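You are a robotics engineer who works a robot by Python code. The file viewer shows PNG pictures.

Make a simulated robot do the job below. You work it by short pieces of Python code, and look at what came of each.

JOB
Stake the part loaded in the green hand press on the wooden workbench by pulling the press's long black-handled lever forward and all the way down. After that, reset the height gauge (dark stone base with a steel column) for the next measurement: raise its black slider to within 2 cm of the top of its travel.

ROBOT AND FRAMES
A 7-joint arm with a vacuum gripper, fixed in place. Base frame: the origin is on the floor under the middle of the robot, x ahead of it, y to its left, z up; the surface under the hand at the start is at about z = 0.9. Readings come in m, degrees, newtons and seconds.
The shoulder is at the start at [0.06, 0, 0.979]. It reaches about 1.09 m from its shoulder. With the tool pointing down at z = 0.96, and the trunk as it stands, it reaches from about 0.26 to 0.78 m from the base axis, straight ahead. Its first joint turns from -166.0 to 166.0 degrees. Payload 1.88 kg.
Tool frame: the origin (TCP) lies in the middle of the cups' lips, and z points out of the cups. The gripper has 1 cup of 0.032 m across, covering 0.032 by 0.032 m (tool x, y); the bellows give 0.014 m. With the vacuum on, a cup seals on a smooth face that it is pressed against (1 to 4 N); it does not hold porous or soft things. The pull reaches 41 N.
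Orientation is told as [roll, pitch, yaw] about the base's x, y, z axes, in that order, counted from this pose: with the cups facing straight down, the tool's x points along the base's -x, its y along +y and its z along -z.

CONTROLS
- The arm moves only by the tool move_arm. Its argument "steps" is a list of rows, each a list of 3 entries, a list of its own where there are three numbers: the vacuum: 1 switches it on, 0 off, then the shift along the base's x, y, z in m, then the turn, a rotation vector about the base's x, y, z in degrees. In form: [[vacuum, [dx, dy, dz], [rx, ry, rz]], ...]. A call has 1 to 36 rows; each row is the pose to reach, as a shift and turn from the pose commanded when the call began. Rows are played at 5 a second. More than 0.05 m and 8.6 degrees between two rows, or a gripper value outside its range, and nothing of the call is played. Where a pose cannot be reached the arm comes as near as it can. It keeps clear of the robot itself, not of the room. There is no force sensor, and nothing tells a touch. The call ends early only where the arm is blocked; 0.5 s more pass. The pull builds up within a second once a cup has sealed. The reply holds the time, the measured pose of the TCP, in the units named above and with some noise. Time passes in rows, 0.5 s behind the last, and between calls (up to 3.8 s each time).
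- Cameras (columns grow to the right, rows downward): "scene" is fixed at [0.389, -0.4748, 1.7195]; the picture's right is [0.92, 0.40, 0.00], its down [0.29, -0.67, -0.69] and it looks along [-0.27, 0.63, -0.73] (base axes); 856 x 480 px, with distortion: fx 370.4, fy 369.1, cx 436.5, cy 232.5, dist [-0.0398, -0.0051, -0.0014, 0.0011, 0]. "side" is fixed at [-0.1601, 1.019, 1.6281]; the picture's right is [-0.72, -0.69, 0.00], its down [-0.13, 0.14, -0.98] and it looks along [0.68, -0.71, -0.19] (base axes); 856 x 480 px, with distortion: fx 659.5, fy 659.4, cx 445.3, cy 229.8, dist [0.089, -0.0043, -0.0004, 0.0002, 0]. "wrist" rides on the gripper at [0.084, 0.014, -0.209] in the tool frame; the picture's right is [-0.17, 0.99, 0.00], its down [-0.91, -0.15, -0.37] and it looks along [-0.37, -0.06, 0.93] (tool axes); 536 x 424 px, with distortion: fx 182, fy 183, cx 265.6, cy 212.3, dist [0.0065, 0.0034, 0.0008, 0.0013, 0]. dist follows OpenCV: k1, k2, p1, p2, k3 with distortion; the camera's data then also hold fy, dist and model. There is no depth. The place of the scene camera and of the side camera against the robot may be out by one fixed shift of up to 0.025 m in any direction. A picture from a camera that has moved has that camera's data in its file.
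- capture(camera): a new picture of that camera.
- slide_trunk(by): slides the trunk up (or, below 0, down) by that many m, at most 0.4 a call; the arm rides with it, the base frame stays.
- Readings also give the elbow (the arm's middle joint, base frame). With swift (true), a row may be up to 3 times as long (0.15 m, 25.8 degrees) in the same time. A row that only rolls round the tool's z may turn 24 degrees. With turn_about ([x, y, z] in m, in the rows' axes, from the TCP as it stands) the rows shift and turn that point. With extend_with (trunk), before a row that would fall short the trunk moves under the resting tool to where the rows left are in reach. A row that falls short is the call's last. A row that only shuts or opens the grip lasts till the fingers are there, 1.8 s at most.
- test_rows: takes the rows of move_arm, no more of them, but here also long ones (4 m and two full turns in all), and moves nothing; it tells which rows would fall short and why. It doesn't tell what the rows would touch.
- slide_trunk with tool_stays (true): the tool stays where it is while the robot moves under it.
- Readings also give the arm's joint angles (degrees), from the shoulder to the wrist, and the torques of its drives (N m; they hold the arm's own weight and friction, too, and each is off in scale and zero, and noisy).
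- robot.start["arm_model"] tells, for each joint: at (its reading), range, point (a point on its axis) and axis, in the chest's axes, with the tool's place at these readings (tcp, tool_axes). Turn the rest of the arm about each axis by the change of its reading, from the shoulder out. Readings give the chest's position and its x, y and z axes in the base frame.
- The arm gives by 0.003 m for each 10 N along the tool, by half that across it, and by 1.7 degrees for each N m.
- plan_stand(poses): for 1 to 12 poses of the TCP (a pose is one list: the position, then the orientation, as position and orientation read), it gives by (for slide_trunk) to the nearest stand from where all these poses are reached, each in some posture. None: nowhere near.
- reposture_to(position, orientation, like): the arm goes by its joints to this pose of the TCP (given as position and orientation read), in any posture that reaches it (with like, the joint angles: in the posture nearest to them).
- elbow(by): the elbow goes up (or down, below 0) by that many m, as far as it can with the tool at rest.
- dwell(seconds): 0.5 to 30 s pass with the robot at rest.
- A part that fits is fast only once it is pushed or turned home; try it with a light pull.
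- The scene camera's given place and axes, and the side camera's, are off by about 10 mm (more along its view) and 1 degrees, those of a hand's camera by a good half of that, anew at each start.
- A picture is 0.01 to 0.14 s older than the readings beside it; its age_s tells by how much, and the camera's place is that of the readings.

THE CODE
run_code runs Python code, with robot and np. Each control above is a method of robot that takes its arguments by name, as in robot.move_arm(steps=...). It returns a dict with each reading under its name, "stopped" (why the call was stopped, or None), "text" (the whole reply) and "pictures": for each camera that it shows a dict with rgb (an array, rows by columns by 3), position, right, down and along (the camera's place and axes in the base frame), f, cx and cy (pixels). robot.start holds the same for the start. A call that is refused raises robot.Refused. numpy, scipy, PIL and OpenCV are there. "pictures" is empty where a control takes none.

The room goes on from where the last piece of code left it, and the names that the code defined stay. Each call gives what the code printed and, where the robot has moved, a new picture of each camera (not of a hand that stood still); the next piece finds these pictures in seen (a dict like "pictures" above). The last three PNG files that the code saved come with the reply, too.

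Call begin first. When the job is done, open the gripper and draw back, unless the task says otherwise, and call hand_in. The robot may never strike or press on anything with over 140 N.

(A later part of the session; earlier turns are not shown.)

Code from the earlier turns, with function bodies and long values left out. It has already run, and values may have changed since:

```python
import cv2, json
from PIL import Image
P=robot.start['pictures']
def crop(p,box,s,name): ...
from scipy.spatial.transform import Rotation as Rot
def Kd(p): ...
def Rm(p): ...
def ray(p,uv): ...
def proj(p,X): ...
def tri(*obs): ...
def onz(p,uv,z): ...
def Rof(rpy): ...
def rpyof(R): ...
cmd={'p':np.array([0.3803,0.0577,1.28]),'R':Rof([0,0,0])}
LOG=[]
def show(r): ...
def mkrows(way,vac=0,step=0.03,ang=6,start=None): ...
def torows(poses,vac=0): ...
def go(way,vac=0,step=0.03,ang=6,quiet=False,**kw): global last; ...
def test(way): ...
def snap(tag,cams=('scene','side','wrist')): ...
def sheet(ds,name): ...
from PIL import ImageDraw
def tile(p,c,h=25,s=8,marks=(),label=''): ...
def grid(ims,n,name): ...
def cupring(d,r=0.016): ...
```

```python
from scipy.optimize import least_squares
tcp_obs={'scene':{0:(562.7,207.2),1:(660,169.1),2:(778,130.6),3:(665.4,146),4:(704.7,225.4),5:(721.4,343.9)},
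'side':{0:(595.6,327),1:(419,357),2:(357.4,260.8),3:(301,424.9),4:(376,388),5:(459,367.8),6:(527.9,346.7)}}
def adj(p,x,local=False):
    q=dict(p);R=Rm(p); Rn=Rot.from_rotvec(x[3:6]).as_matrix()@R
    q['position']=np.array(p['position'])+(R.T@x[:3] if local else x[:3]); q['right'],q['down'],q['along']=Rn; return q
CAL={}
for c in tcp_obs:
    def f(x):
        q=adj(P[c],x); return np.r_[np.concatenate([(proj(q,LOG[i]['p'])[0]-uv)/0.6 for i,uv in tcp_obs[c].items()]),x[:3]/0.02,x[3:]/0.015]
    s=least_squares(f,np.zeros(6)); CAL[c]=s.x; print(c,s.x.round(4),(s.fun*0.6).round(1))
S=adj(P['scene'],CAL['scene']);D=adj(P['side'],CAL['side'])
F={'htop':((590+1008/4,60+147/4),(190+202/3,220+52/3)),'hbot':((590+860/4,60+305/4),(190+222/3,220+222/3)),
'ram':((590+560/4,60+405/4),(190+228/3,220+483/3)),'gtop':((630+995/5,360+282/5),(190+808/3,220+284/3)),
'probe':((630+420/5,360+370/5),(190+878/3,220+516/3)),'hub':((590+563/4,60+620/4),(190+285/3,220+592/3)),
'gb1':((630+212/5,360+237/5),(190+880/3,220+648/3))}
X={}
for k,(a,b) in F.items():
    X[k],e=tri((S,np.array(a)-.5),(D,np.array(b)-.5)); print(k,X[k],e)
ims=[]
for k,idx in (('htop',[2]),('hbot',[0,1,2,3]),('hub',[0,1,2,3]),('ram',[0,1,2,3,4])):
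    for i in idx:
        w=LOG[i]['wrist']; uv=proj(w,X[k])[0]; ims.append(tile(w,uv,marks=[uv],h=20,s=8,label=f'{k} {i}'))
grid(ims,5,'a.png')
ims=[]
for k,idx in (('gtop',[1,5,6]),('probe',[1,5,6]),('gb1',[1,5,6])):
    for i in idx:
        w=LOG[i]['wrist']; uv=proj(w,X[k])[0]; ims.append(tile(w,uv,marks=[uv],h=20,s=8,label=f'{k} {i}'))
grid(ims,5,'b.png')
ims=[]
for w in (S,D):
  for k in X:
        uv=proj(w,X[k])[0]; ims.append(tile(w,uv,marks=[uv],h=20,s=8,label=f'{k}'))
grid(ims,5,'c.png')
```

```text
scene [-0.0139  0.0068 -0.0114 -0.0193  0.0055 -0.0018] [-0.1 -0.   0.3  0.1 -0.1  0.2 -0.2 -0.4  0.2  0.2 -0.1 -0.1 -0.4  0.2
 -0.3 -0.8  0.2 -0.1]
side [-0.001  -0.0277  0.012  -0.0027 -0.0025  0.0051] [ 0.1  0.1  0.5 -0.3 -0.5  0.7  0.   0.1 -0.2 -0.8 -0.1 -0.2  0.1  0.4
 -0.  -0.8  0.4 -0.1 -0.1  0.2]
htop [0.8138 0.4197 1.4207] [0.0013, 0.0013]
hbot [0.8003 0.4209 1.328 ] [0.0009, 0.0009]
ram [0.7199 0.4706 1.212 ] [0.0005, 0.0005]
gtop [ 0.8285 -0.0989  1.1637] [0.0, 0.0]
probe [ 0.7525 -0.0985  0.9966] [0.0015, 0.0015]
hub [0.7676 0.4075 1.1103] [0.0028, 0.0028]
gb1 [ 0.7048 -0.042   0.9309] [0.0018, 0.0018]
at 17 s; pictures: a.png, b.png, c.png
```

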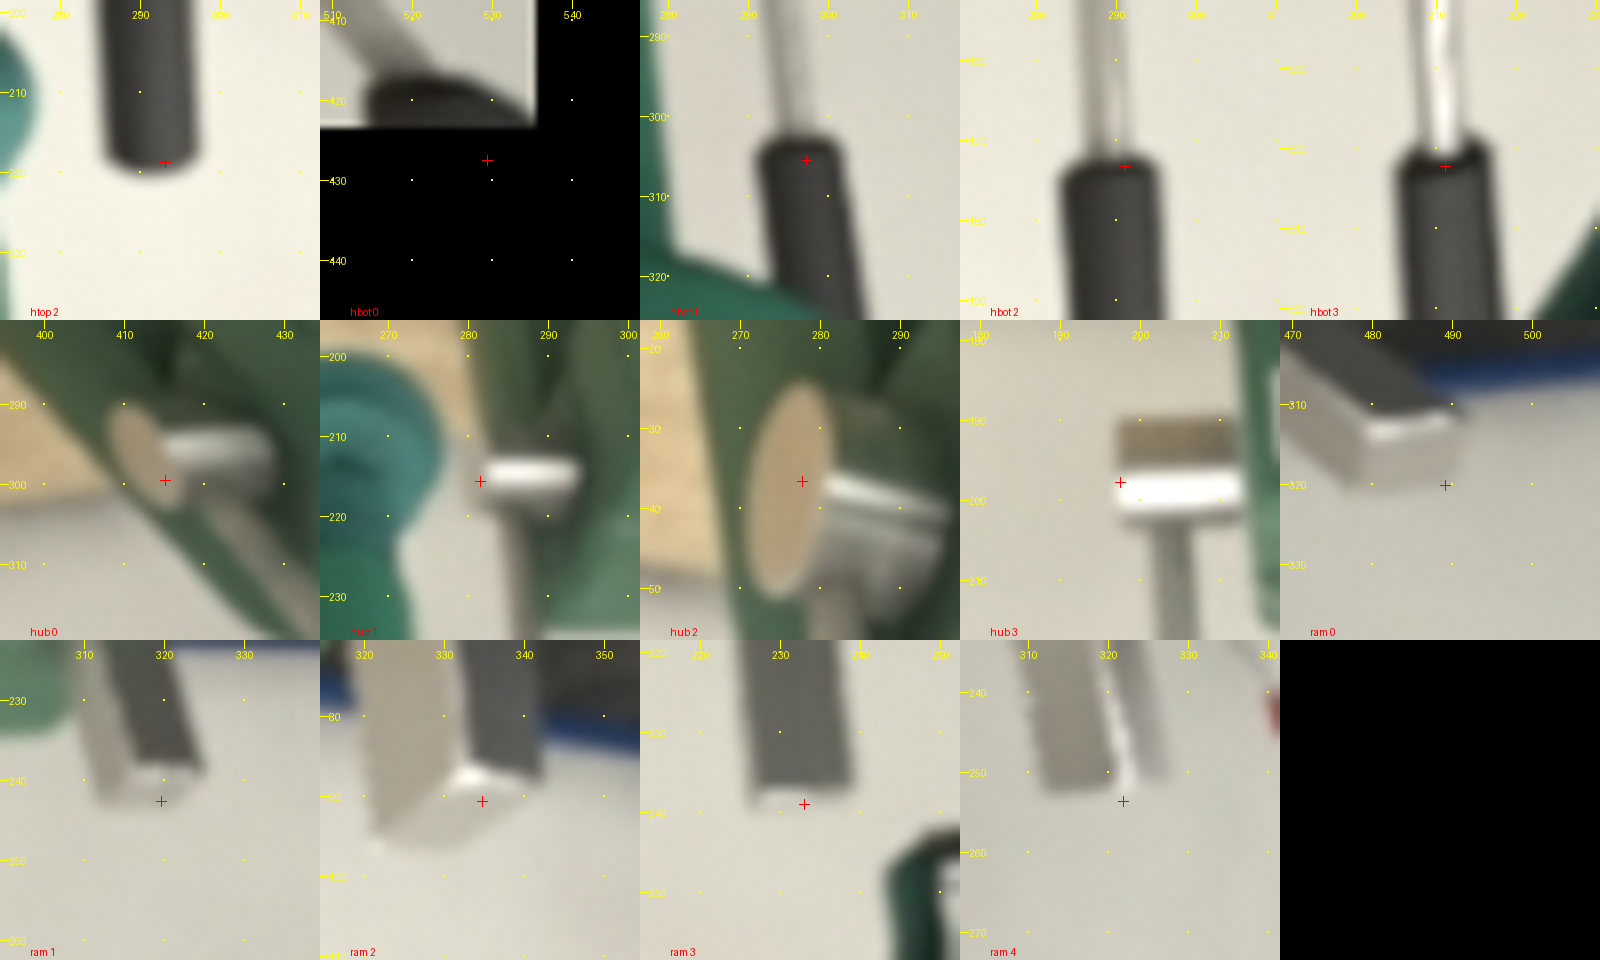

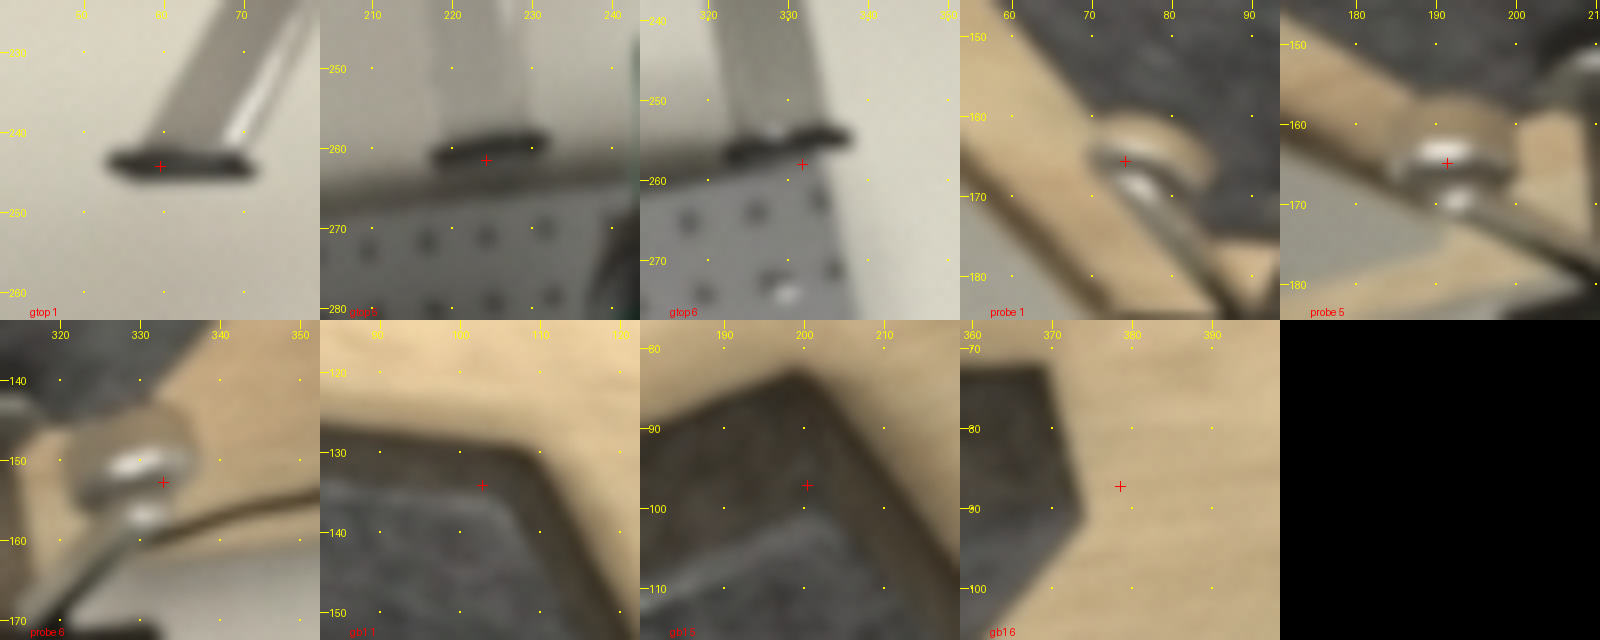

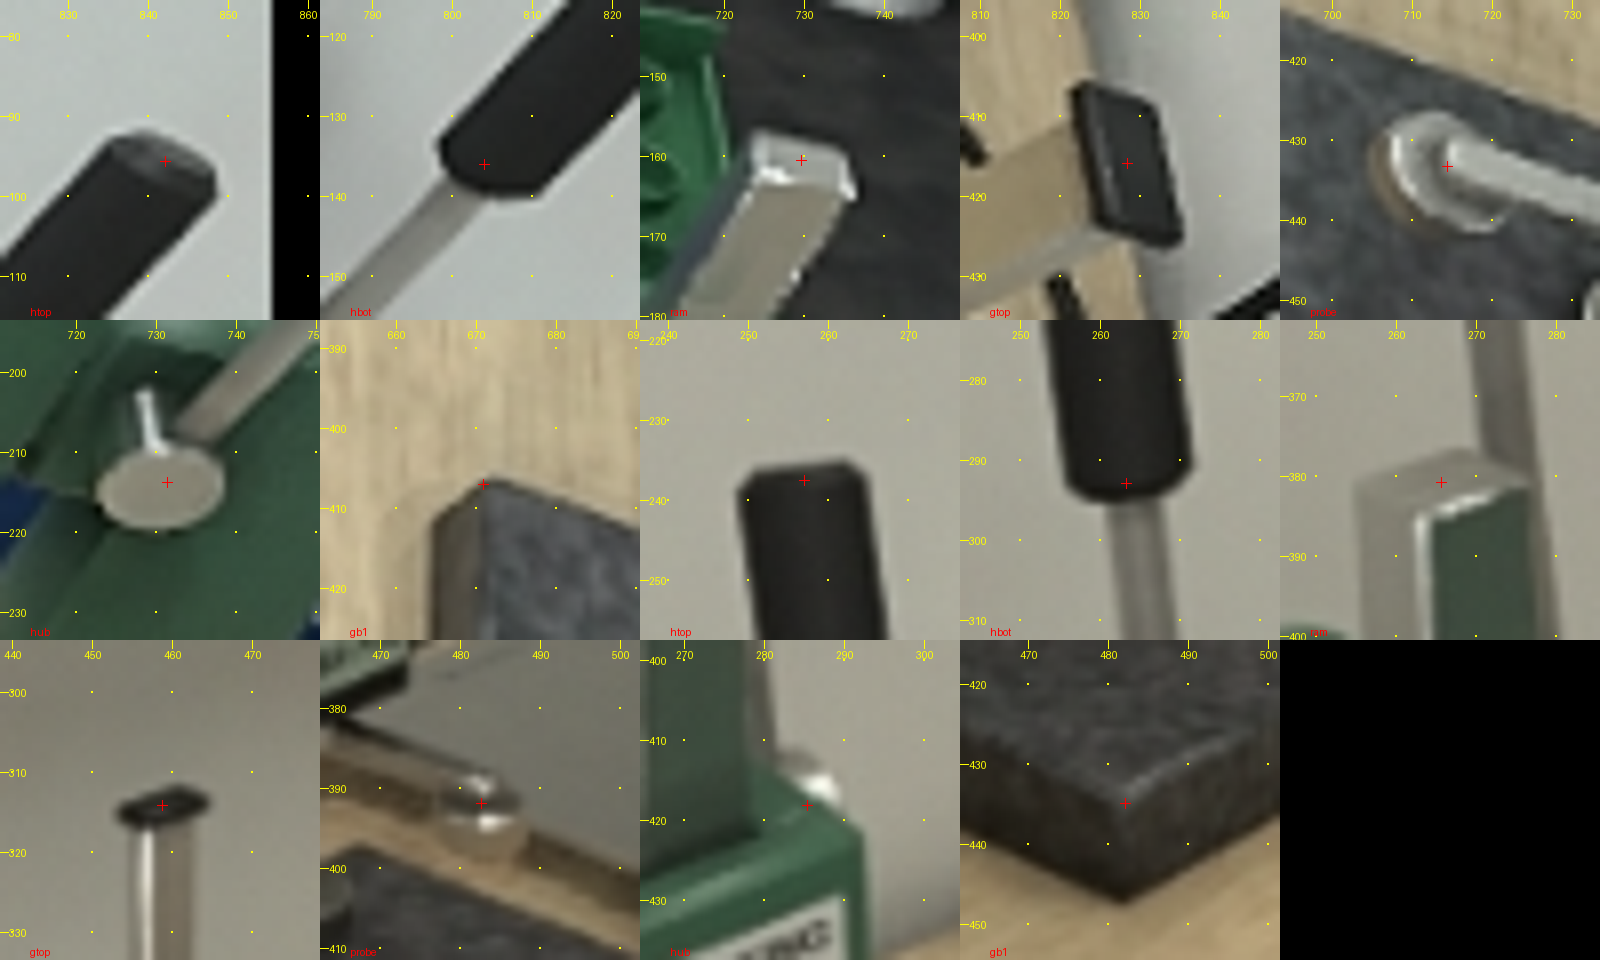

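```python
OBS={'htop':{'S':(841.7,95.8),'D':(256.8,236.3),2:(291.5,219.3)},
'hbot':{'S':(805,135.5),'D':(263.6,292.8),1:(296.5,304),2:(289.2,173.3),3:(211,300.7)},
'hub':{'S':(730.5,214.3),0:(413,296.3),2:(276.2,37.7),3:(197,196.6)},
'ram':{'S':(729.7,160.7),'D':(265,380.7),0:(484.5,316),1:(318,240.8),2:(332,92),3:(232.5,238),4:(319.5,252)},
'gtop':{'S':(828.8,416),'D':(459,313.8),1:(62,245),5:(224.8,261),6:(330,256.3)},
'gb1':{'S':(671.3,406.5),'D':(482,434.5),1:(105,135.3),5:(201,100.5),6:(374.3,91.5)}}
ks=list(OBS)
def f(x):
    cs={'S':adj(P['scene'],x[:6]),'D':adj(P['side'],x[6:12])}
    for i in range(7): cs[i]=adj(LOG[i]['wrist'],x[12:18],True)
    o=[]
    for c,n in (('scene','S'),('side','D')):
        for i,uv in tcp_obs[c].items(): o+=list((proj(cs[n],LOG[i]['p'])[0]-uv)/0.6)
    for j,k in enumerate(ks):
        for c,uv in OBS[k].items(): o+=list((proj(cs[c],x[18+3*j:21+3*j])[0]-uv)/0.7)
    return np.r_[o,x[:3]/.02,x[3:6]/.015,x[6:9]/.02,x[9:12]/.015,x[12:15]/.005,x[15:18]/.01]
s=least_squares(f,np.r_[CAL['scene'],CAL['side'],np.zeros(6),np.concatenate([X[k] for k in ks])])
print(s.x[:18].round(4),np.abs(s.fun).max(),s.fun.std())
CAL={'scene':s.x[:6],'side':s.x[6:12],'wrist':s.x[12:18]}
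def cal(p,c): return adj(p,CAL[c],c=='wrist')
for j,k in enumerate(ks): X[k]=s.x[18+3*j:21+3*j]; print(k,X[k].round(4))
S=cal(P['scene'],'scene');D=cal(P['side'],'side');WW=[cal(d['wrist'],'wrist') for d in LOG]
print('tcp in wrist',proj(WW[0],LOG[0]['p']))
# rectified top view
def ortho(p,z,xr,yr,res=0.0005):
    xs=np.arange(xr[1],xr[0],-res);ys=np.arange(yr[1],yr[0],-res)
    G=np.stack(np.meshgrid(xs,ys,indexing='ij'),-1).reshape(-1,2)
    uv=proj(p,np.c_[G,np.full(len(G),z)]).reshape(len(xs),len(ys),2).astype(np.float32)
    im=Image.fromarray(cv2.remap(p['rgb'],uv[...,0],uv[...,1],cv2.INTER_CUBIC)); d=ImageDraw.Draw(im)
    for x in np.arange(np.ceil(xr[0]*20)/20,xr[1],.05):
        Y=(xr[1]-x)/res; d.line([0,Y,im.width,Y],fill=(255,255,0)); d.text((2,Y),f'{x:.2f}',fill='red')
    for y in np.arange(np.ceil(yr[0]*20)/20,yr[1],.05):
        Xx=(yr[1]-y)/res; d.line([Xx,0,Xx,im.height],fill=(255,255,0)); d.text((Xx,2),f'{y:.2f}',fill='red')
    return im
grid([ortho(p,0.925,(0.48,0.9),(0.35,0.6)) for p in (S,WW[0],WW[3])],3,'a.png')
ortho(S,0.9,(0.4,1.05),(-0.25,0.65),0.0008).save('b.png')
crop(LOG[2]['side'],(340,190,560,310),6,'c.png')
```

```text
[-0.0135  0.0068 -0.0113 -0.019   0.0058 -0.0011 -0.0009 -0.0286  0.011
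 -0.0032 -0.0021  0.0049  0.002   0.0011 -0.0064  0.0007 -0.0003 -0.0039] 1.4316634833387658 0.5537234896172842
htop [0.8131 0.4193 1.422 ]
hbot [0.8005 0.4204 1.3288]
hub [0.7654 0.4073 1.1092]
ram [0.7201 0.4709 1.2116]
gtop [ 0.8289 -0.0986  1.1647]
gb1 [ 0.7055 -0.041   0.9327]
tcp in wrist [[262.77715498 211.76354446]]
at 17 s; pictures: a.png, b.png, c.png
```

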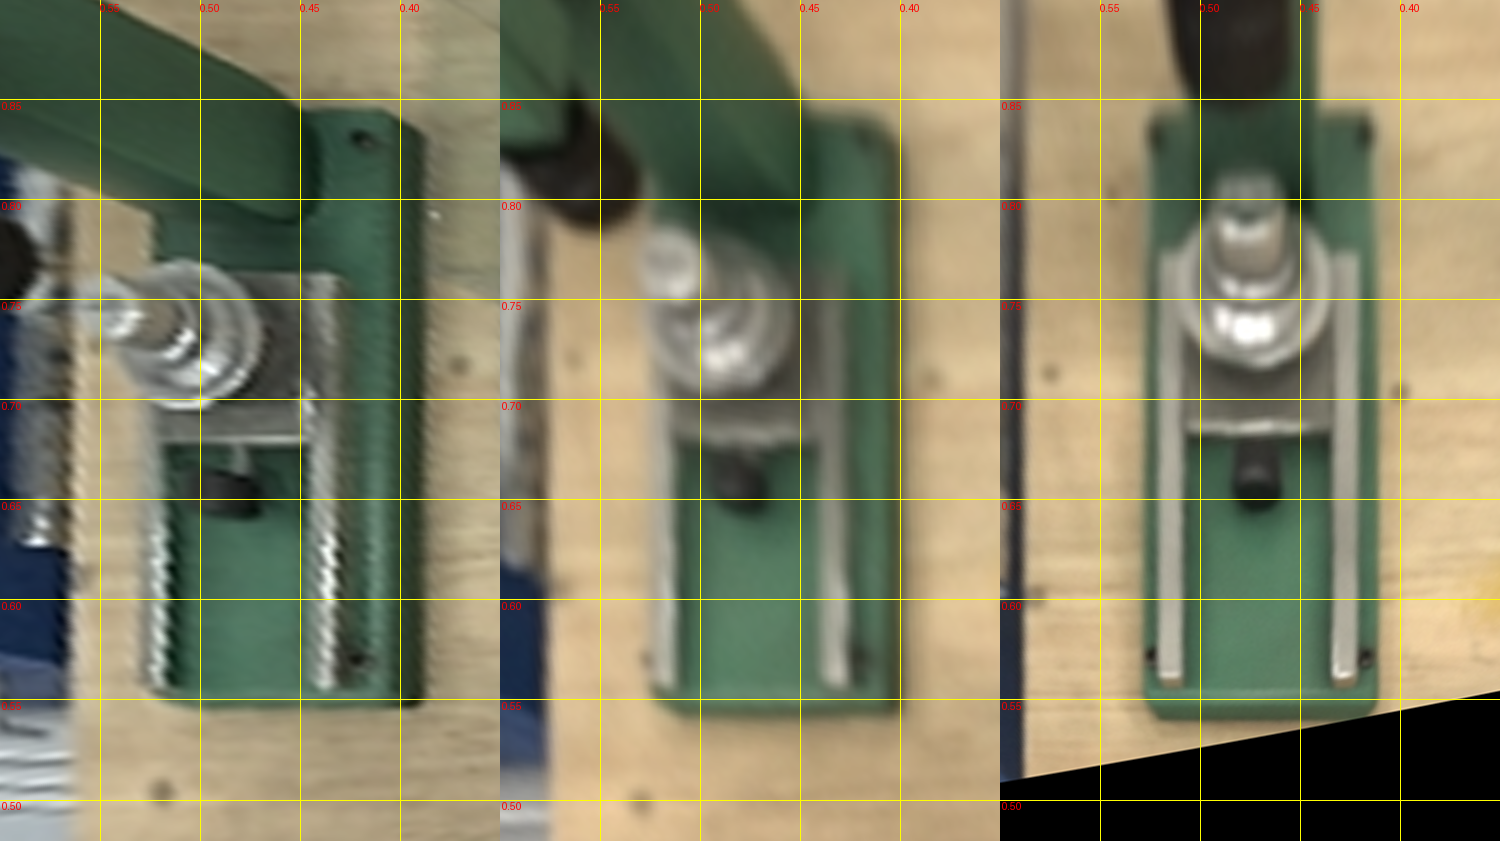

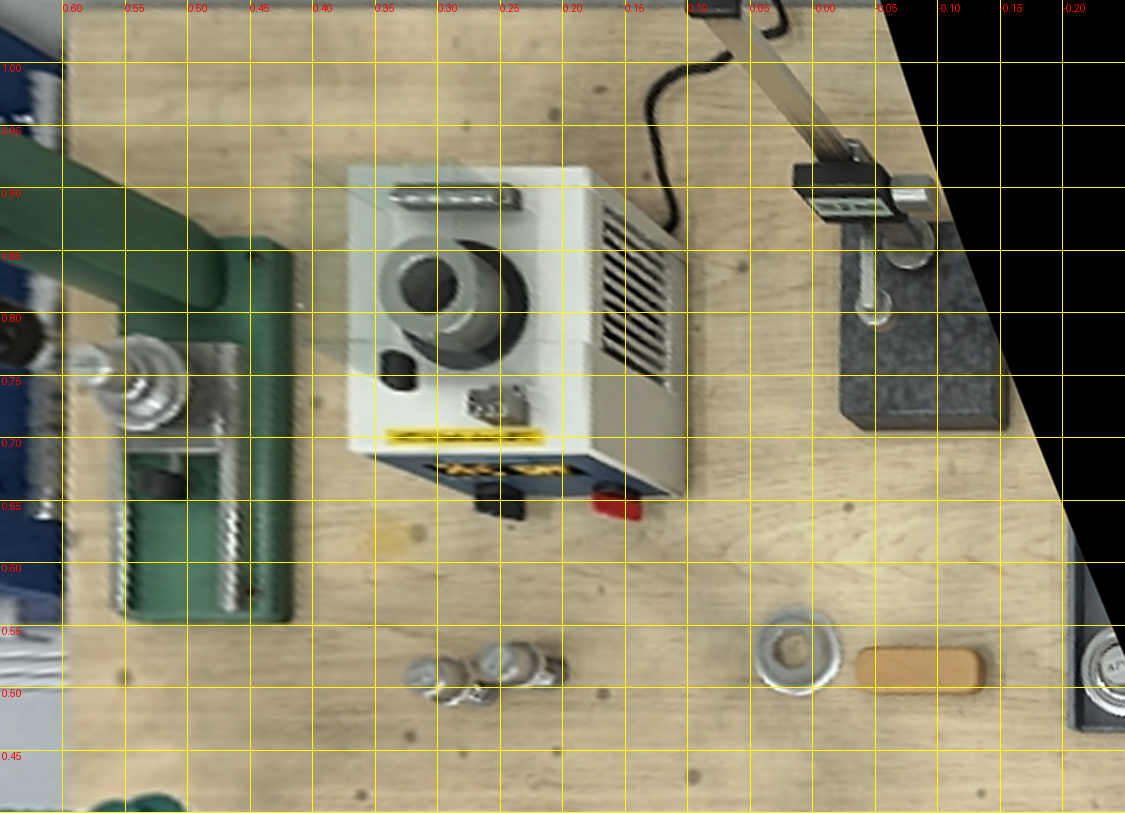

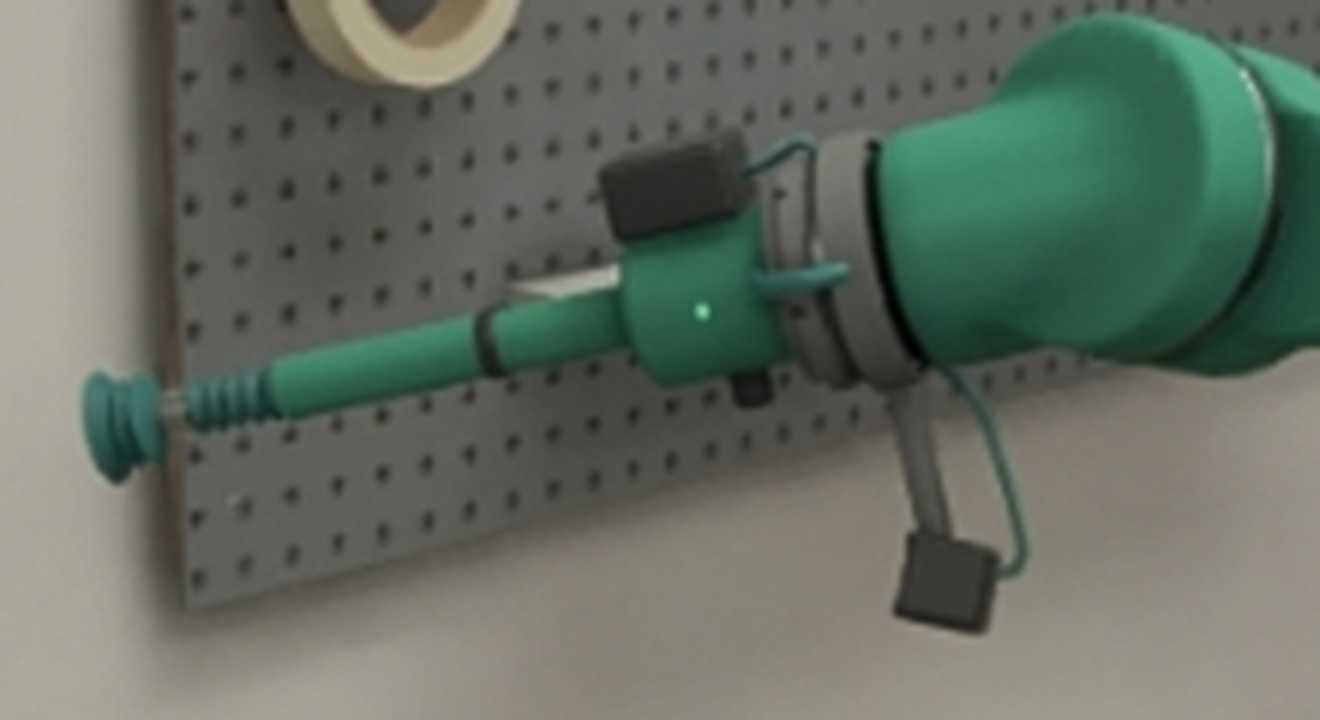

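```python
H=np.array([0.7665,0.420,1.109])
def lever(th,r=0.275,s=0.08,yaw=None,tilt=None,gap=0.0215):
    t=np.radians(th); u=np.array([-np.sin(t),0,np.cos(t)])
    if yaw is None: yaw=np.interp(th,[-10,20,90],[66,72,72])
    if tilt is None: tilt=np.interp(th,[30,90,120],[0,10,20])
    a,b=np.radians(yaw),np.radians(tilt); d=np.array([np.cos(a)*np.cos(b),np.sin(a)*np.cos(b),-np.sin(b)])
    n=np.cross(u,d); n/=np.linalg.norm(n)
    R=np.c_[np.cross(n,d),n,d]
    return H+r*u-n*gap+s*d,R
r=go([([0.62,-0.15,1.2],Rof([0,-60,10])),([0.62,0.1,1.25],Rof([0,-70,35]))])
r=robot.slide_trunk(by=0.14); last=r; show(r); cmd['p']=cmd['p']+[0,0,0.14]
pa,Ra=lever(-13.5,s=-0.07)
way=[(pa,Ra),lever(-13.5)]+[lever(t) for t in range(-10,126,5)]
test(way)
for w in way[:3]+way[-8::2]: print(w[0].round(3),rpyof(w[1]).round(1))
```

```text
{'time': 21.0, 'position': [0.6206, 0.1022, 1.2486], 'orientation': [-0.3, -69.9, 35.4], 'joint angles': [11.2, -27.8, 28.0, 95.5, 53.4, 55.0, -93.6], 'joint torques': [0.04, -4.01, -10.32, -7.69, 0.91, 0.05, -0.1], 'stopped': None} chest z 0.9788
  err mm [ 0.6  2.2 -1.4] deg [-0.14  0.02  0.12]
{'time': 23.5, 'position': [0.6208, 0.1003, 1.3884], 'orientation': [-0.3, -70.1, 35.5], 'joint angles': [11.3, -27.6, 27.5, 95.6, 53.2, 55.2, -93.5], 'joint torques': [0.44, -3.78, -10.53, -7.95, 0.68, 0.11, 0.03], 'stopped': None} chest z 1.116
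would fall short: row 17, 18, 19, 20, 21, 22, 23, 24, 25, 26, 27, 28, 29, 30 (row 17: joint 3, 7 at its end (1 is at the shoulder); short by 0.019 m and 4.0 degrees; another posture of the arm reaches the last pose; with extend_with the robot looks for a place from which the rows are in reach)
[0.821 0.348 1.372] [ 90.  -77.6 -24. ]
[0.882 0.485 1.372] [ 90.  -77.6 -24. ]
[0.866 0.484 1.376] [ 90.  -80.8 -24. ]
[0.516 0.499 1.116] [-80.    3.2 162.6]
[0.516 0.5   1.063] [-76.3  13.9 165.4]
[0.525 0.501 1.011] [-71.8  23.6 169.5]
[0.542 0.501 0.961] [-66.2  32.  175.1]
at 23 s; pictures: scene, wrist, side
```

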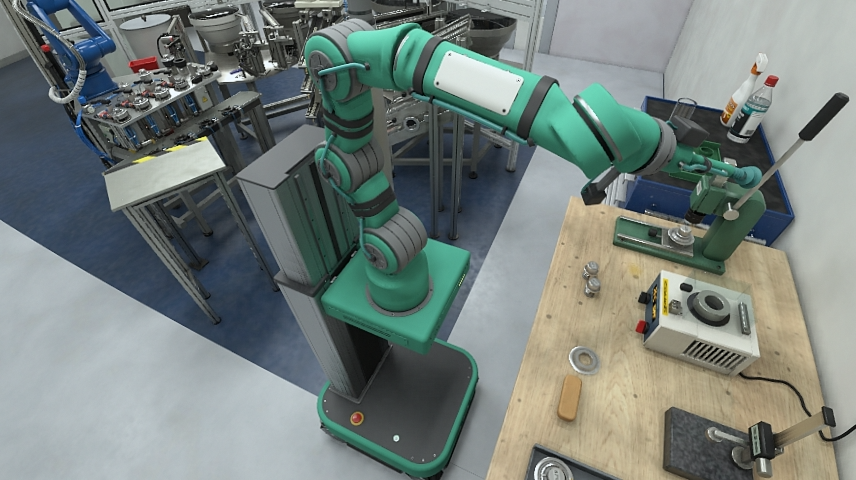

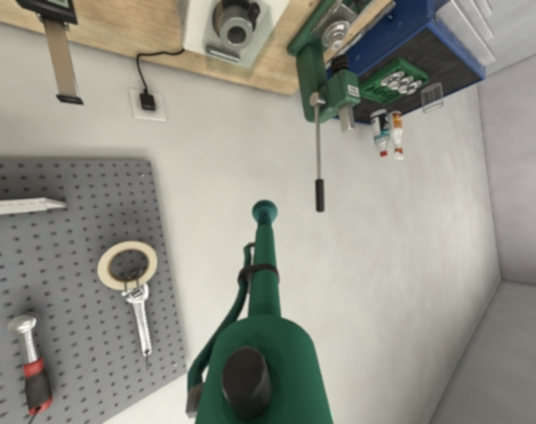

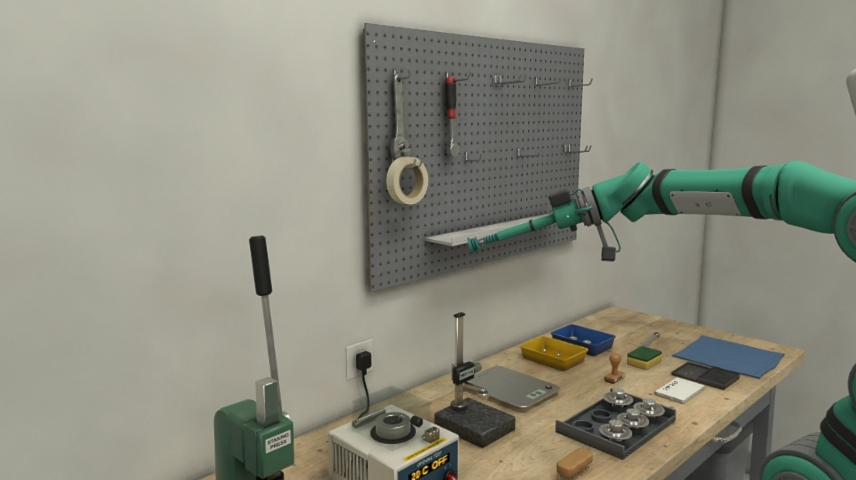

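```python
AM=robot.start['arm_model']; q0=np.array(AM['at']); rng=np.array(AM['range'])
def fk(q,cz,full=False):
    R=np.eye(3);t=np.zeros(3);pts=[];ax=[]
    for i in range(7):
        a=np.array(AM['axis'][i]);a=a/np.linalg.norm(a);p=np.array(AM['point'][i])
        pts.append(R@p+t);ax.append(R@a)
        Q=Rot.from_rotvec(a*np.radians(q[i]-q0[i])).as_matrix()
        t=t+R@(p-Q@p);R=R@Q
    c=np.array([-0.0012,0.0004,cz]); tcp=R@np.array(AM['tcp'])+t+c; T=R@np.array(AM['tool_axes']).T
    return (tcp,T,np.array(pts)+c,np.array(ax)) if full else (tcp,T)
print(fk(last['joint angles'],last['chest position'][2])[0],last['position'])
def ik(p,R,qs,cz):
    qs=np.clip(qs,rng[:,0]+.1,rng[:,1]-.1)
    def f(q):
        a,B=fk(q,cz); return np.r_[(a-p)*1000,Rot.from_matrix(B@R.T).as_rotvec(degrees=True)*5,(q-qs)*0.01]
    s=least_squares(f,qs,bounds=(rng[:,0],rng[:,1])); return s.x,np.linalg.norm(s.fun[:6])
for seed in (last['joint angles'],[-10,20,20,30,150,-60,100],[-10,20,20,30,-150,-60,100]):
    q=np.array(seed,float);print()
    for t in (-13,0,20,40,60,80,100,120):
        q,e=ik(*lever(t),q,1.116); print(t,q.round(0),round(e,1),fk(q,1.116,True)[2][[3,5]].round(2).tolist())
```

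```text
[0.61958123 0.10023279 1.38902507] [0.6208, 0.1003, 1.3884]

-13 [-16.  54.   2.  30.  72.  58. -89.] 0.0 [[0.39, 0.1, 1.31], [0.76, 0.2, 1.37]]
0 [ -17.   35.   14.   46.   78.   59. -113.] 0.0 [[0.34, 0.09, 1.38], [0.7, 0.2, 1.38]]
20 [ -19.   16.   26.   62.   83.   63. -143.] 0.0 [[0.26, 0.07, 1.43], [0.62, 0.2, 1.37]]
40 [ -23.   -2.   40.   74.   90.   61. -172.] 0.0 [[0.2, 0.06, 1.45], [0.54, 0.2, 1.34]]
60 [ -27.  -35.   95.   42.   78.   52. -172.] 14.8 [[0.13, 0.04, 1.34], [0.47, 0.21, 1.3]]
80 [ -34.  -42.   95.   50.   63.   38. -172.] 73.3 [[0.1, 0.03, 1.35], [0.41, 0.24, 1.3]]
100 [ -43.  -39.   95.   55.   49.   22. -172.] 111.2 [[0.1, 0.04, 1.35], [0.38, 0.29, 1.25]]
120 [ -47.  -25.   95.   51.   33.    9. -172.] 127.4 [[0.14, 0.08, 1.33], [0.38, 0.34, 1.17]]

-13 [-32.  41. -11.  85. 164.  40. 172.] 190.2 [[0.28, 0.14, 1.42], [0.59, 0.34, 1.29]]
0 [-29.  37. -11.  96. 141.  59. 172.] 159.7 [[0.27, 0.12, 1.44], [0.57, 0.28, 1.27]]
20 [-23.  32. -11. 103. 112.  71. 172.] 93.6 [[0.25, 0.08, 1.46], [0.57, 0.22, 1.28]]
40 [-23.  24. -11. 108.  98.  65. 172.] 18.4 [[0.21, 0.06, 1.48], [0.53, 0.2, 1.32]]
60 [-26.  18.  -9. 119. 101.  62. 147.] 0.0 [[0.18, 0.06, 1.49], [0.47, 0.2, 1.28]]
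80 [-29.  19.  -3. 125. 108.  65. 111.] 0.0 [[0.19, 0.08, 1.48], [0.43, 0.21, 1.21]]
100 [-31.  25.   3. 124. 112.  67.  79.] 0.0 [[0.24, 0.11, 1.45], [0.42, 0.22, 1.13]]
120 [-30.  35.   6. 117. 112.  64.  57.] 0.0 [[0.29, 0.14, 1.4], [0.45, 0.23, 1.07]]

-13 [-16.  51.  14.  18. -80. -58. 126.] 0.0 [[0.4, 0.1, 1.29], [0.76, 0.2, 1.37]]
0 [-17.  29.  33.  28. -74. -59. 106.] 0.0 [[0.34, 0.09, 1.35], [0.7, 0.2, 1.38]]
20 [-19.   7.  52.  39. -68. -62.  78.] 0.0 [[0.26, 0.07, 1.38], [0.62, 0.2, 1.37]]
40 [-23. -14.  68.  50. -65. -59.  50.] 0.0 [[0.19, 0.05, 1.39], [0.54, 0.2, 1.34]]
60 [-26. -29.  81.  58. -63. -55.  21.] 0.0 [[0.14, 0.04, 1.38], [0.47, 0.2, 1.28]]
80 [-29. -38.  95.  60. -60. -52.  -9.] 0.0 [[0.12, 0.03, 1.35], [0.43, 0.21, 1.21]]
100 [-31. -30.  95.  62. -54. -51. -42.] 0.0 [[0.14, 0.05, 1.34], [0.42, 0.22, 1.13]]
120 [-30. -15.  95.  53. -56. -49. -66.] 0.0 [[0.19, 0.08, 1.3], [0.45, 0.23, 1.07]]
at 23 s; pictures: none, as the robot has not moved
```

```python
pt=np.array([0.68,0.18,1.40]); q,e=ik(pt,Ra,np.array([0,-10,40,50,-80,-58,126.]),1.116); print(q.round(),e)
r=robot.reposture_to(position=pt.tolist(),orientation=rpyof(Ra).tolist(),like=q.tolist()); last=r; show(r)
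cmd['p'],cmd['R']=pt,Ra
test(way)
```

```text
[ 11. -11.  52.  60. -60. -93. 119.] 0.0014863210519171044
{'time': 31.7, 'position': [0.6796, 0.1801, 1.4014], 'orientation': [90.1, -77.5, -24.0], 'joint angles': [11.5, 1.3, 24.0, 78.9, -59.0, -93.2, 115.8], 'joint torques': [0.22, -10.77, -13.69, -7.24, 1.03, 0.22, 0.05], 'stopped': None} chest z 1.0952
every row is in reach
at 32 s; pictures: scene, wrist, side
```

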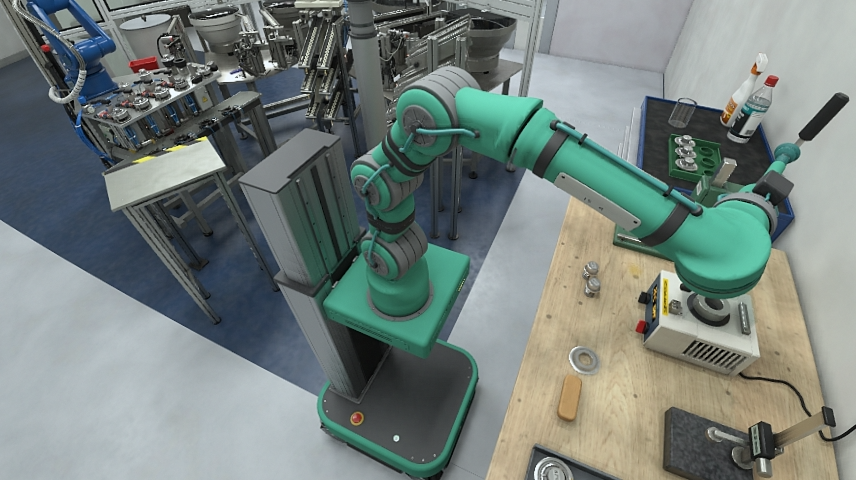

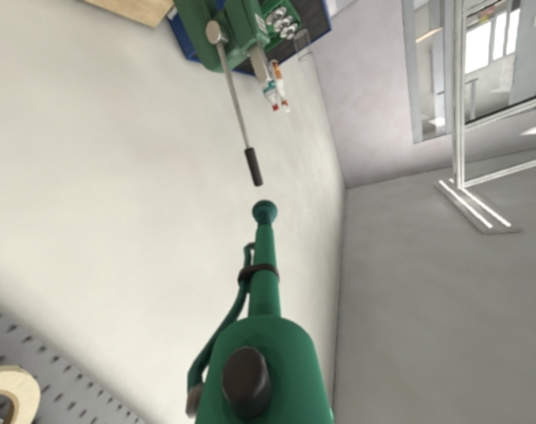

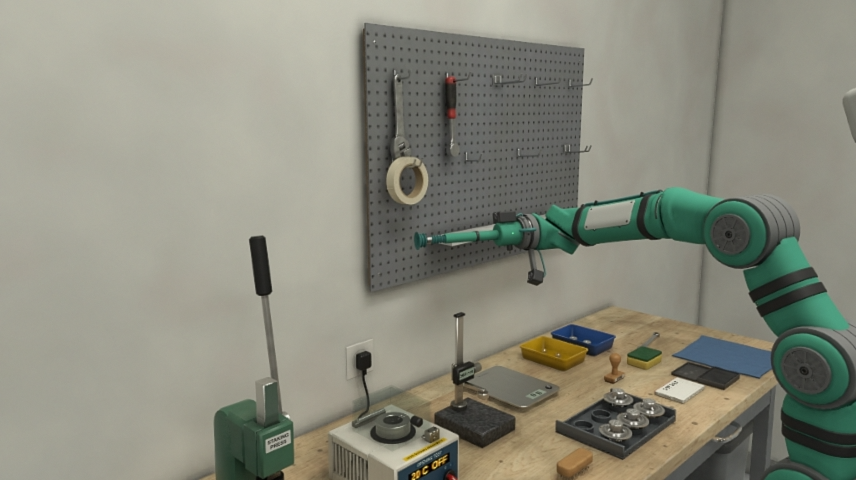

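```python
r=go([(pa,Ra),lever(-13.5,s=-0.03)],step=0.02); d=snap('pre')
def levmarks(p,th):
    t=np.radians(th); u=np.array([-np.sin(t),0,np.cos(t)]); return [proj(p,[H,H+0.316*u])]
w=cal(d['wrist'],'wrist')
tile(w,(290,215),h=90,s=5,marks=levmarks(w,-8.5)+[proj(w,lever(-13.5)[0])]).save('a.png')
```

```text
{'time': 35.7, 'position': [0.8383, 0.385, 1.3723], 'orientation': [89.9, -77.5, -23.8], 'joint angles': [-9.1, 32.3, 13.9, 49.6, -67.8, -67.2, 113.9], 'joint torques': [-0.1, -17.33, -15.83, -7.96, 0.95, 0.11, 0.02], 'stopped': None} chest z 1.0956
  err mm [0.6 0.9 0.5] deg [0.03 0.13 0.1 ]
at 36 s; pictures: scene, wrist, side, a.png
```

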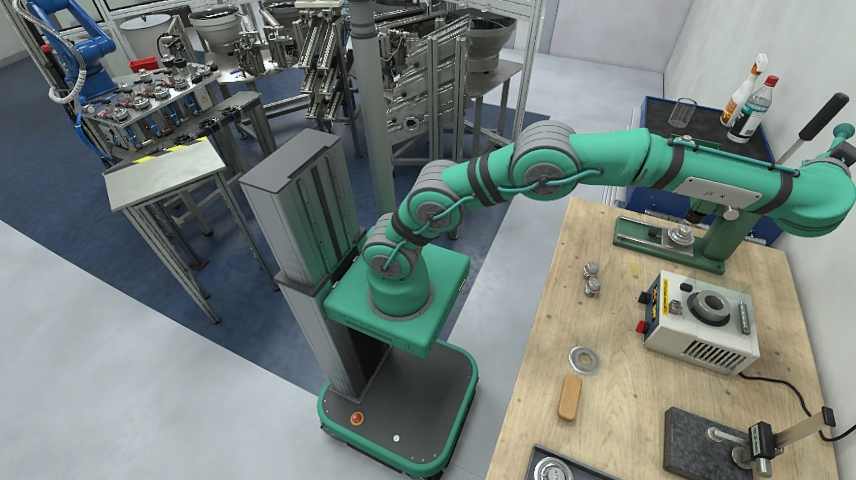

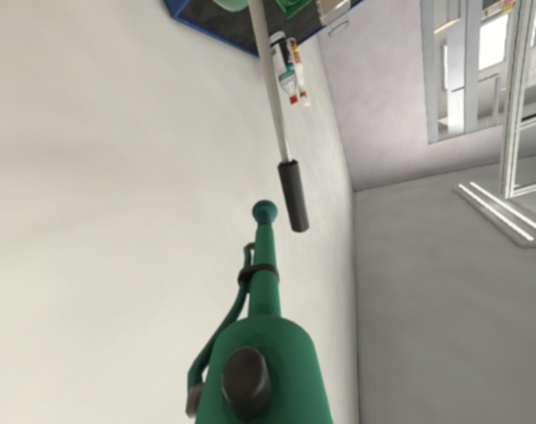

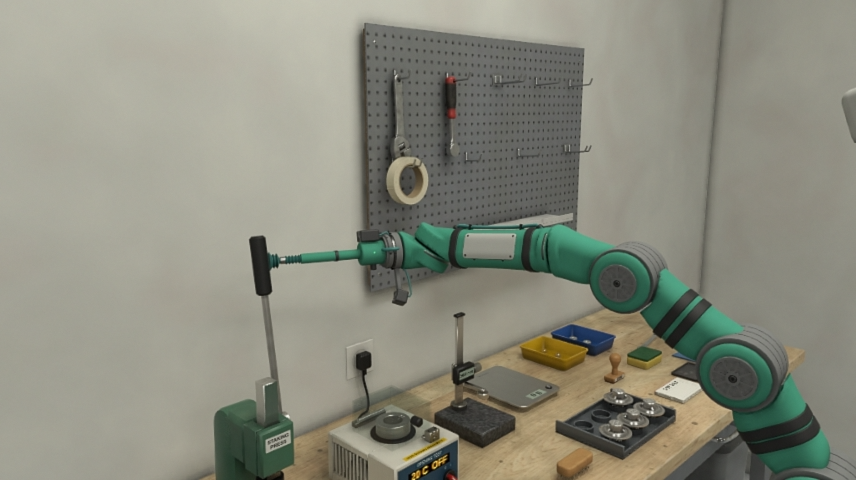

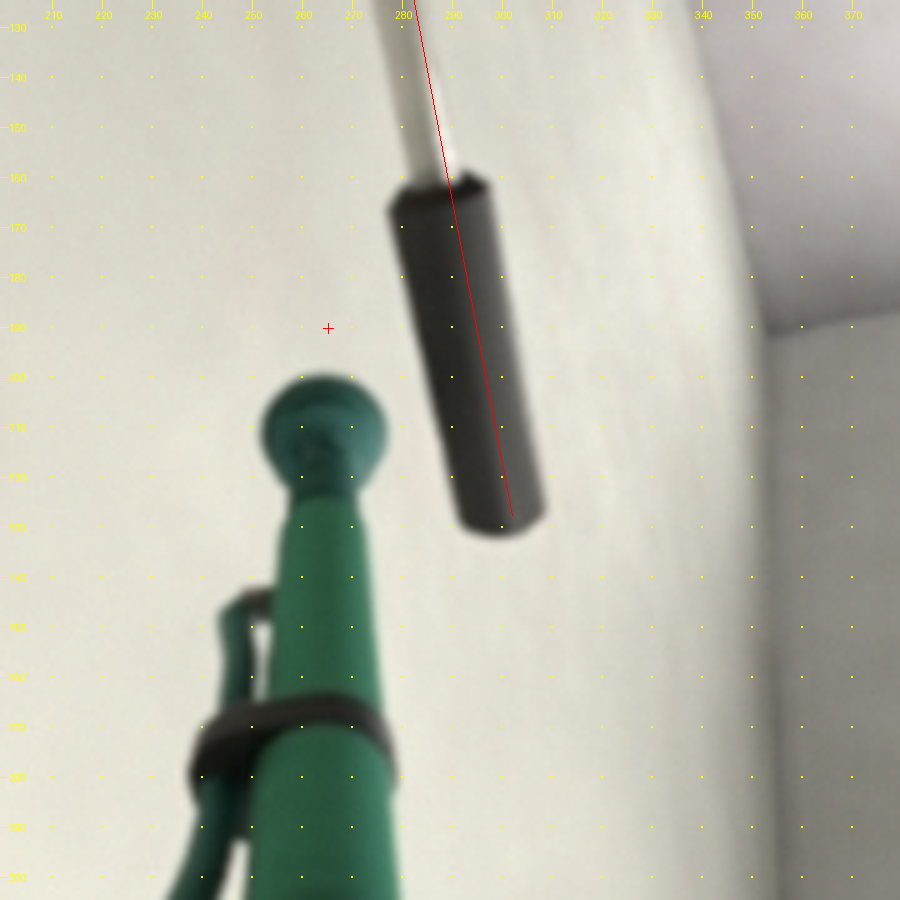

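```python
r=go([lever(-13.5)],step=0.012); snap('hook')
r=go([lever(t) for t in np.arange(-12.5,15.1,1.25)]); d=snap('l15')
sheet([LOG[-2]],'a.png')
```

```text
{'time': 38.2, 'position': [0.883, 0.4837, 1.3715], 'orientation': [89.4, -77.5, -23.3], 'joint angles': [-16.3, 57.5, -1.7, 26.1, -81.1, -58.8, 128.8], 'joint torques': [0.02, -20.74, -15.85, -7.18, 0.99, 0.34, -0.04], 'stopped': None} chest z 1.0956
  err mm [ 0.6 -0.8 -0.3] deg [-0.07  0.17  0.11]
{'time': 43.2, 'position': [0.7417, 0.4877, 1.3812], 'orientation': [-90.5, -75.7, 162.0], 'joint angles': [-18.7, 20.7, 21.1, 57.4, -66.0, -62.5, 80.9], 'joint torques': [-1.56, -15.25, -15.38, -7.69, 0.68, -0.29, 0.01], 'stopped': None} chest z 1.0956
  err mm [ 0.6 -1.2  1.3] deg [ 0.09 -0.12  0.52]
at 43 s; pictures: scene, wrist, side, a.png
```

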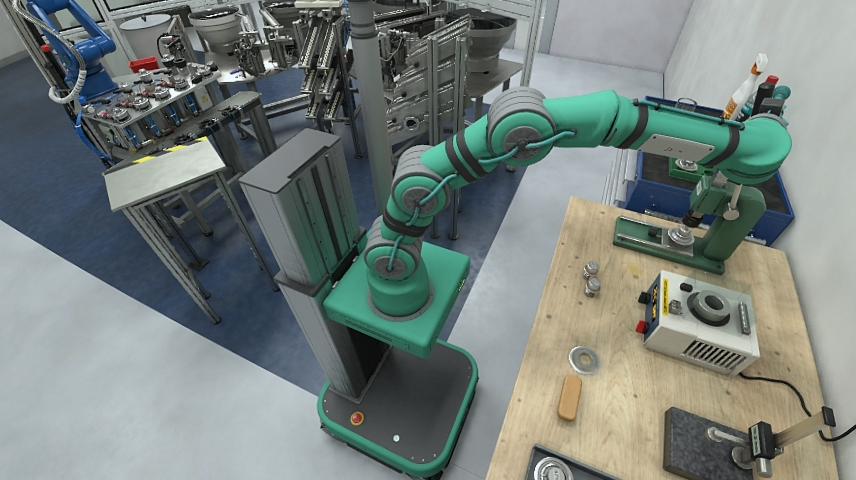

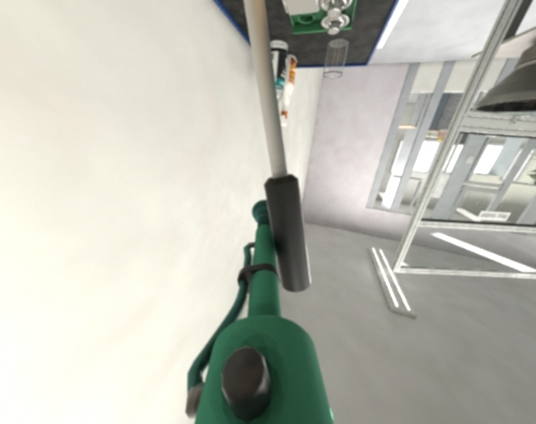

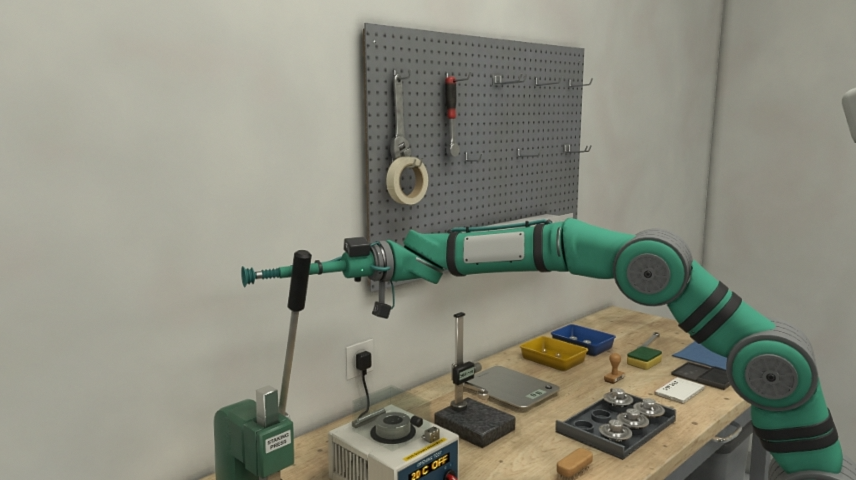

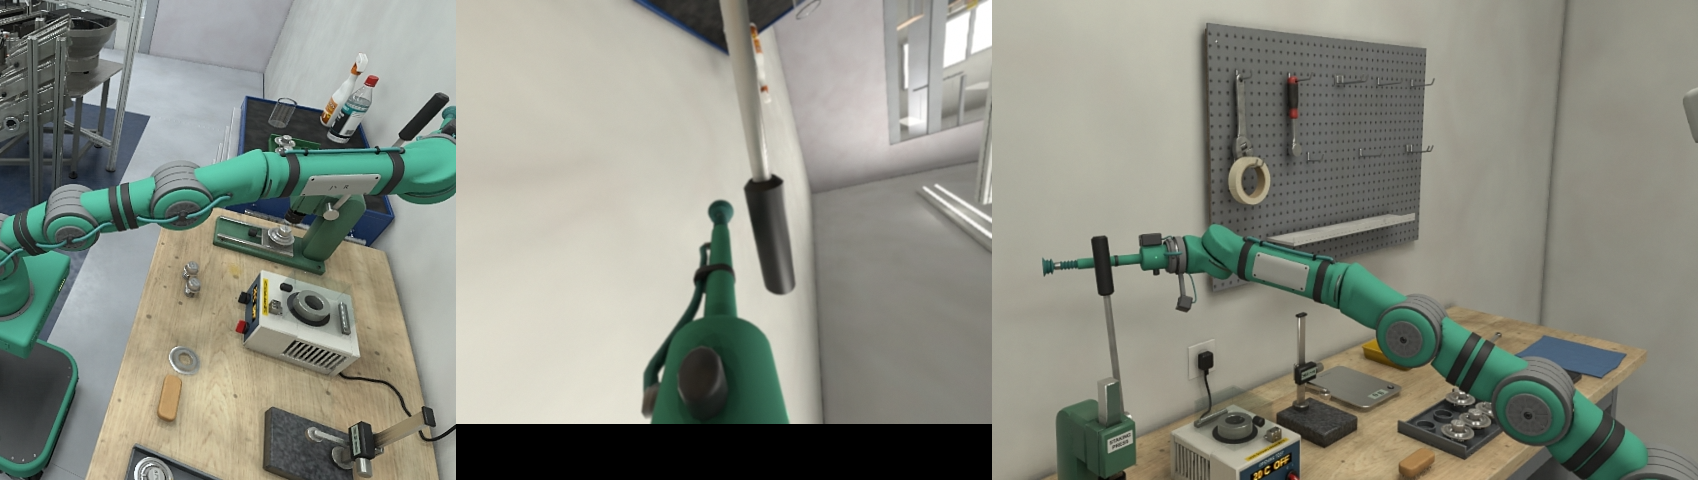

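```python
FREE=[([-10.1,-1.4,-8.1,72.9,-69.2,158.5,-59.1],[-0.2,-5.42,-7.0,-6.14,0.04,0.0,-0.02]),
([-36.5,-1.4,2.8,75.3,-33.7,82.5,-6.3],[0.42,-7.81,-9.76,-7.06,-0.06,-0.36,-0.1]),
([-21.6,-5.2,10.1,77.7,13.6,27.5,-28.3],[-0.25,-7.63,-11.19,-7.72,0.11,-0.5,-0.04]),
([-55.6,4.8,14.0,73.8,-55.9,53.9,39.5],[0.5,-11.13,-12.89,-7.53,-0.57,-0.42,-0.04]),
([-10.8,-2.9,19.2,83.6,35.1,50.9,-78.0],[-0.41,-9.46,-12.48,-7.51,0.65,-0.09,0.0]),
([-9.3,-19.4,36.1,93.0,-62.4,23.1,58.9],[-0.49,-6.93,-12.38,-7.74,-0.34,-0.18,0.0]),
([34.0,-5.4,33.1,83.2,55.8,47.3,-100.2],[-0.17,-10.37,-14.19,-7.52,0.69,0.04,-0.02]),
([11.2,-27.8,28.0,95.5,53.4,55.0,-93.6],[0.04,-4.01,-10.32,-7.69,0.91,0.05,-0.1]),
([11.5,1.3,24.0,78.9,-59.0,-93.2,115.8],[0.22,-10.77,-13.69,-7.24,1.03,0.22,0.05]),
([-9.1,32.3,13.9,49.6,-67.8,-67.2,113.9],[-0.1,-17.33,-15.83,-7.96,0.95,0.11,0.02]),
([-16.3,57.5,-1.7,26.1,-81.1,-58.8,128.8],[0.02,-20.74,-15.85,-7.18,0.99,0.34,-0.04])]
def greg(q):
    tcp,T,pts,ax=fk(q,1.0,True)
    ms=[(pts[2],2),(pts[3],3),(pts[5],5),(tcp-0.2*T[:,2],7)]
    A=np.zeros((7,4))
    for k,(c,n) in enumerate(ms):
        for j in range(n): A[j,k]=ax[j]@np.cross(c-pts[j],[0,0,9.81])
    return np.c_[A,np.eye(7)]
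A=np.vstack([greg(q) for q,t in FREE]);b=np.concatenate([t for q,t in FREE])
gp=np.linalg.lstsq(A,b,rcond=None)[0]; print(gp.round(2),(A@gp-b).reshape(-1,7).std(0).round(2))
def force(r,s=0.08):
    q=r['joint angles']; tcp,T,pts,ax=fk(q,1.0,True); c=tcp-s*T[:,2]
    J=np.array([np.cross(ax[j],c-pts[j]) for j in range(7)]); dt=np.array(r['joint torques'])-greg(q)@gp
    w=1/np.array([.4,.6,.5,.3,.15,.15,.1])
    return np.linalg.lstsq(J*w[:,None],dt*w,rcond=None)[0]  # force the tool exerts
print(force(last))
TH=15
def pull(to,stp=5,fmax=18,sub=1.25):
    global TH
    while TH<to-1e-6:
        n=min(to,TH+stp); k=max(1,int(round((n-TH)/sub)))
        r=go([lever(t) for t in np.linspace(TH,n,k+1)[1:]],quiet=True); TH=n
        Fv=force(r); err=np.array(r['position'])-cmd['p']; nn=lever(TH)[1][:,1]
        print(TH,'F',Fv.round(1),'Fn',round(Fv@nn,1),'lag mm',round(-err@nn*1000,1),'q',r['joint angles'],'cz',r['chest position'][2])
        if r['stopped'] or Fv@nn>fmax or -err@nn>0.008: break
pull(50); d=snap('l50')
grid([tile(x['scene'],(700,212),h=45,s=7) for x in (LOG[0],d)],2,'a.png')
```

```text
[ 0.17  2.6   0.69  0.85 -0.03  0.18 -2.31 -1.22  0.12  0.04 -0.03] [0.3  0.27 0.31 0.17 0.15 0.07 0.04]
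[-1.2424218   1.6658842  -0.15011726]
20 F [-2.3  1.8 -0.9] Fn 2.9 lag mm 0.8 q [-19.3, 16.0, 23.8, 61.6, -64.5, -62.8, 73.4] cz 1.0956
25 F [-2.   2.4 -1. ] Fn 2.8 lag mm -0.2 q [-20.1, 11.5, 26.7, 65.6, -62.4, -62.7, 65.7] cz 1.0956
30 F [-1.5  0.3 -0.6] Fn 1.6 lag mm -0.2 q [-20.8, 7.5, 29.2, 69.2, -61.3, -62.3, 58.3] cz 1.0956
35 F [-1.9  1.  -1.4] Fn 2.5 lag mm 0.8 q [-21.8, 3.6, 31.5, 72.7, -60.7, -61.3, 51.0] cz 1.0956
40 F [-0.9  0.  -1.8] Fn 1.8 lag mm 1.5 q [-22.7, -0.1, 34.1, 76.2, -59.6, -60.4, 43.1] cz 1.0962
45 F [-1.1  0.4 -1.8] Fn 2.1 lag mm 1.3 q [-23.5, -3.2, 36.4, 79.0, -58.5, -59.9, 35.4] cz 1.0962
50 F [-2.1  2.6 -1.1] Fn 2.6 lag mm 0.7 q [-24.6, -6.4, 38.8, 81.9, -57.6, -58.6, 27.5] cz 1.0962
at 51 s; pictures: scene, wrist, side, a.png
```

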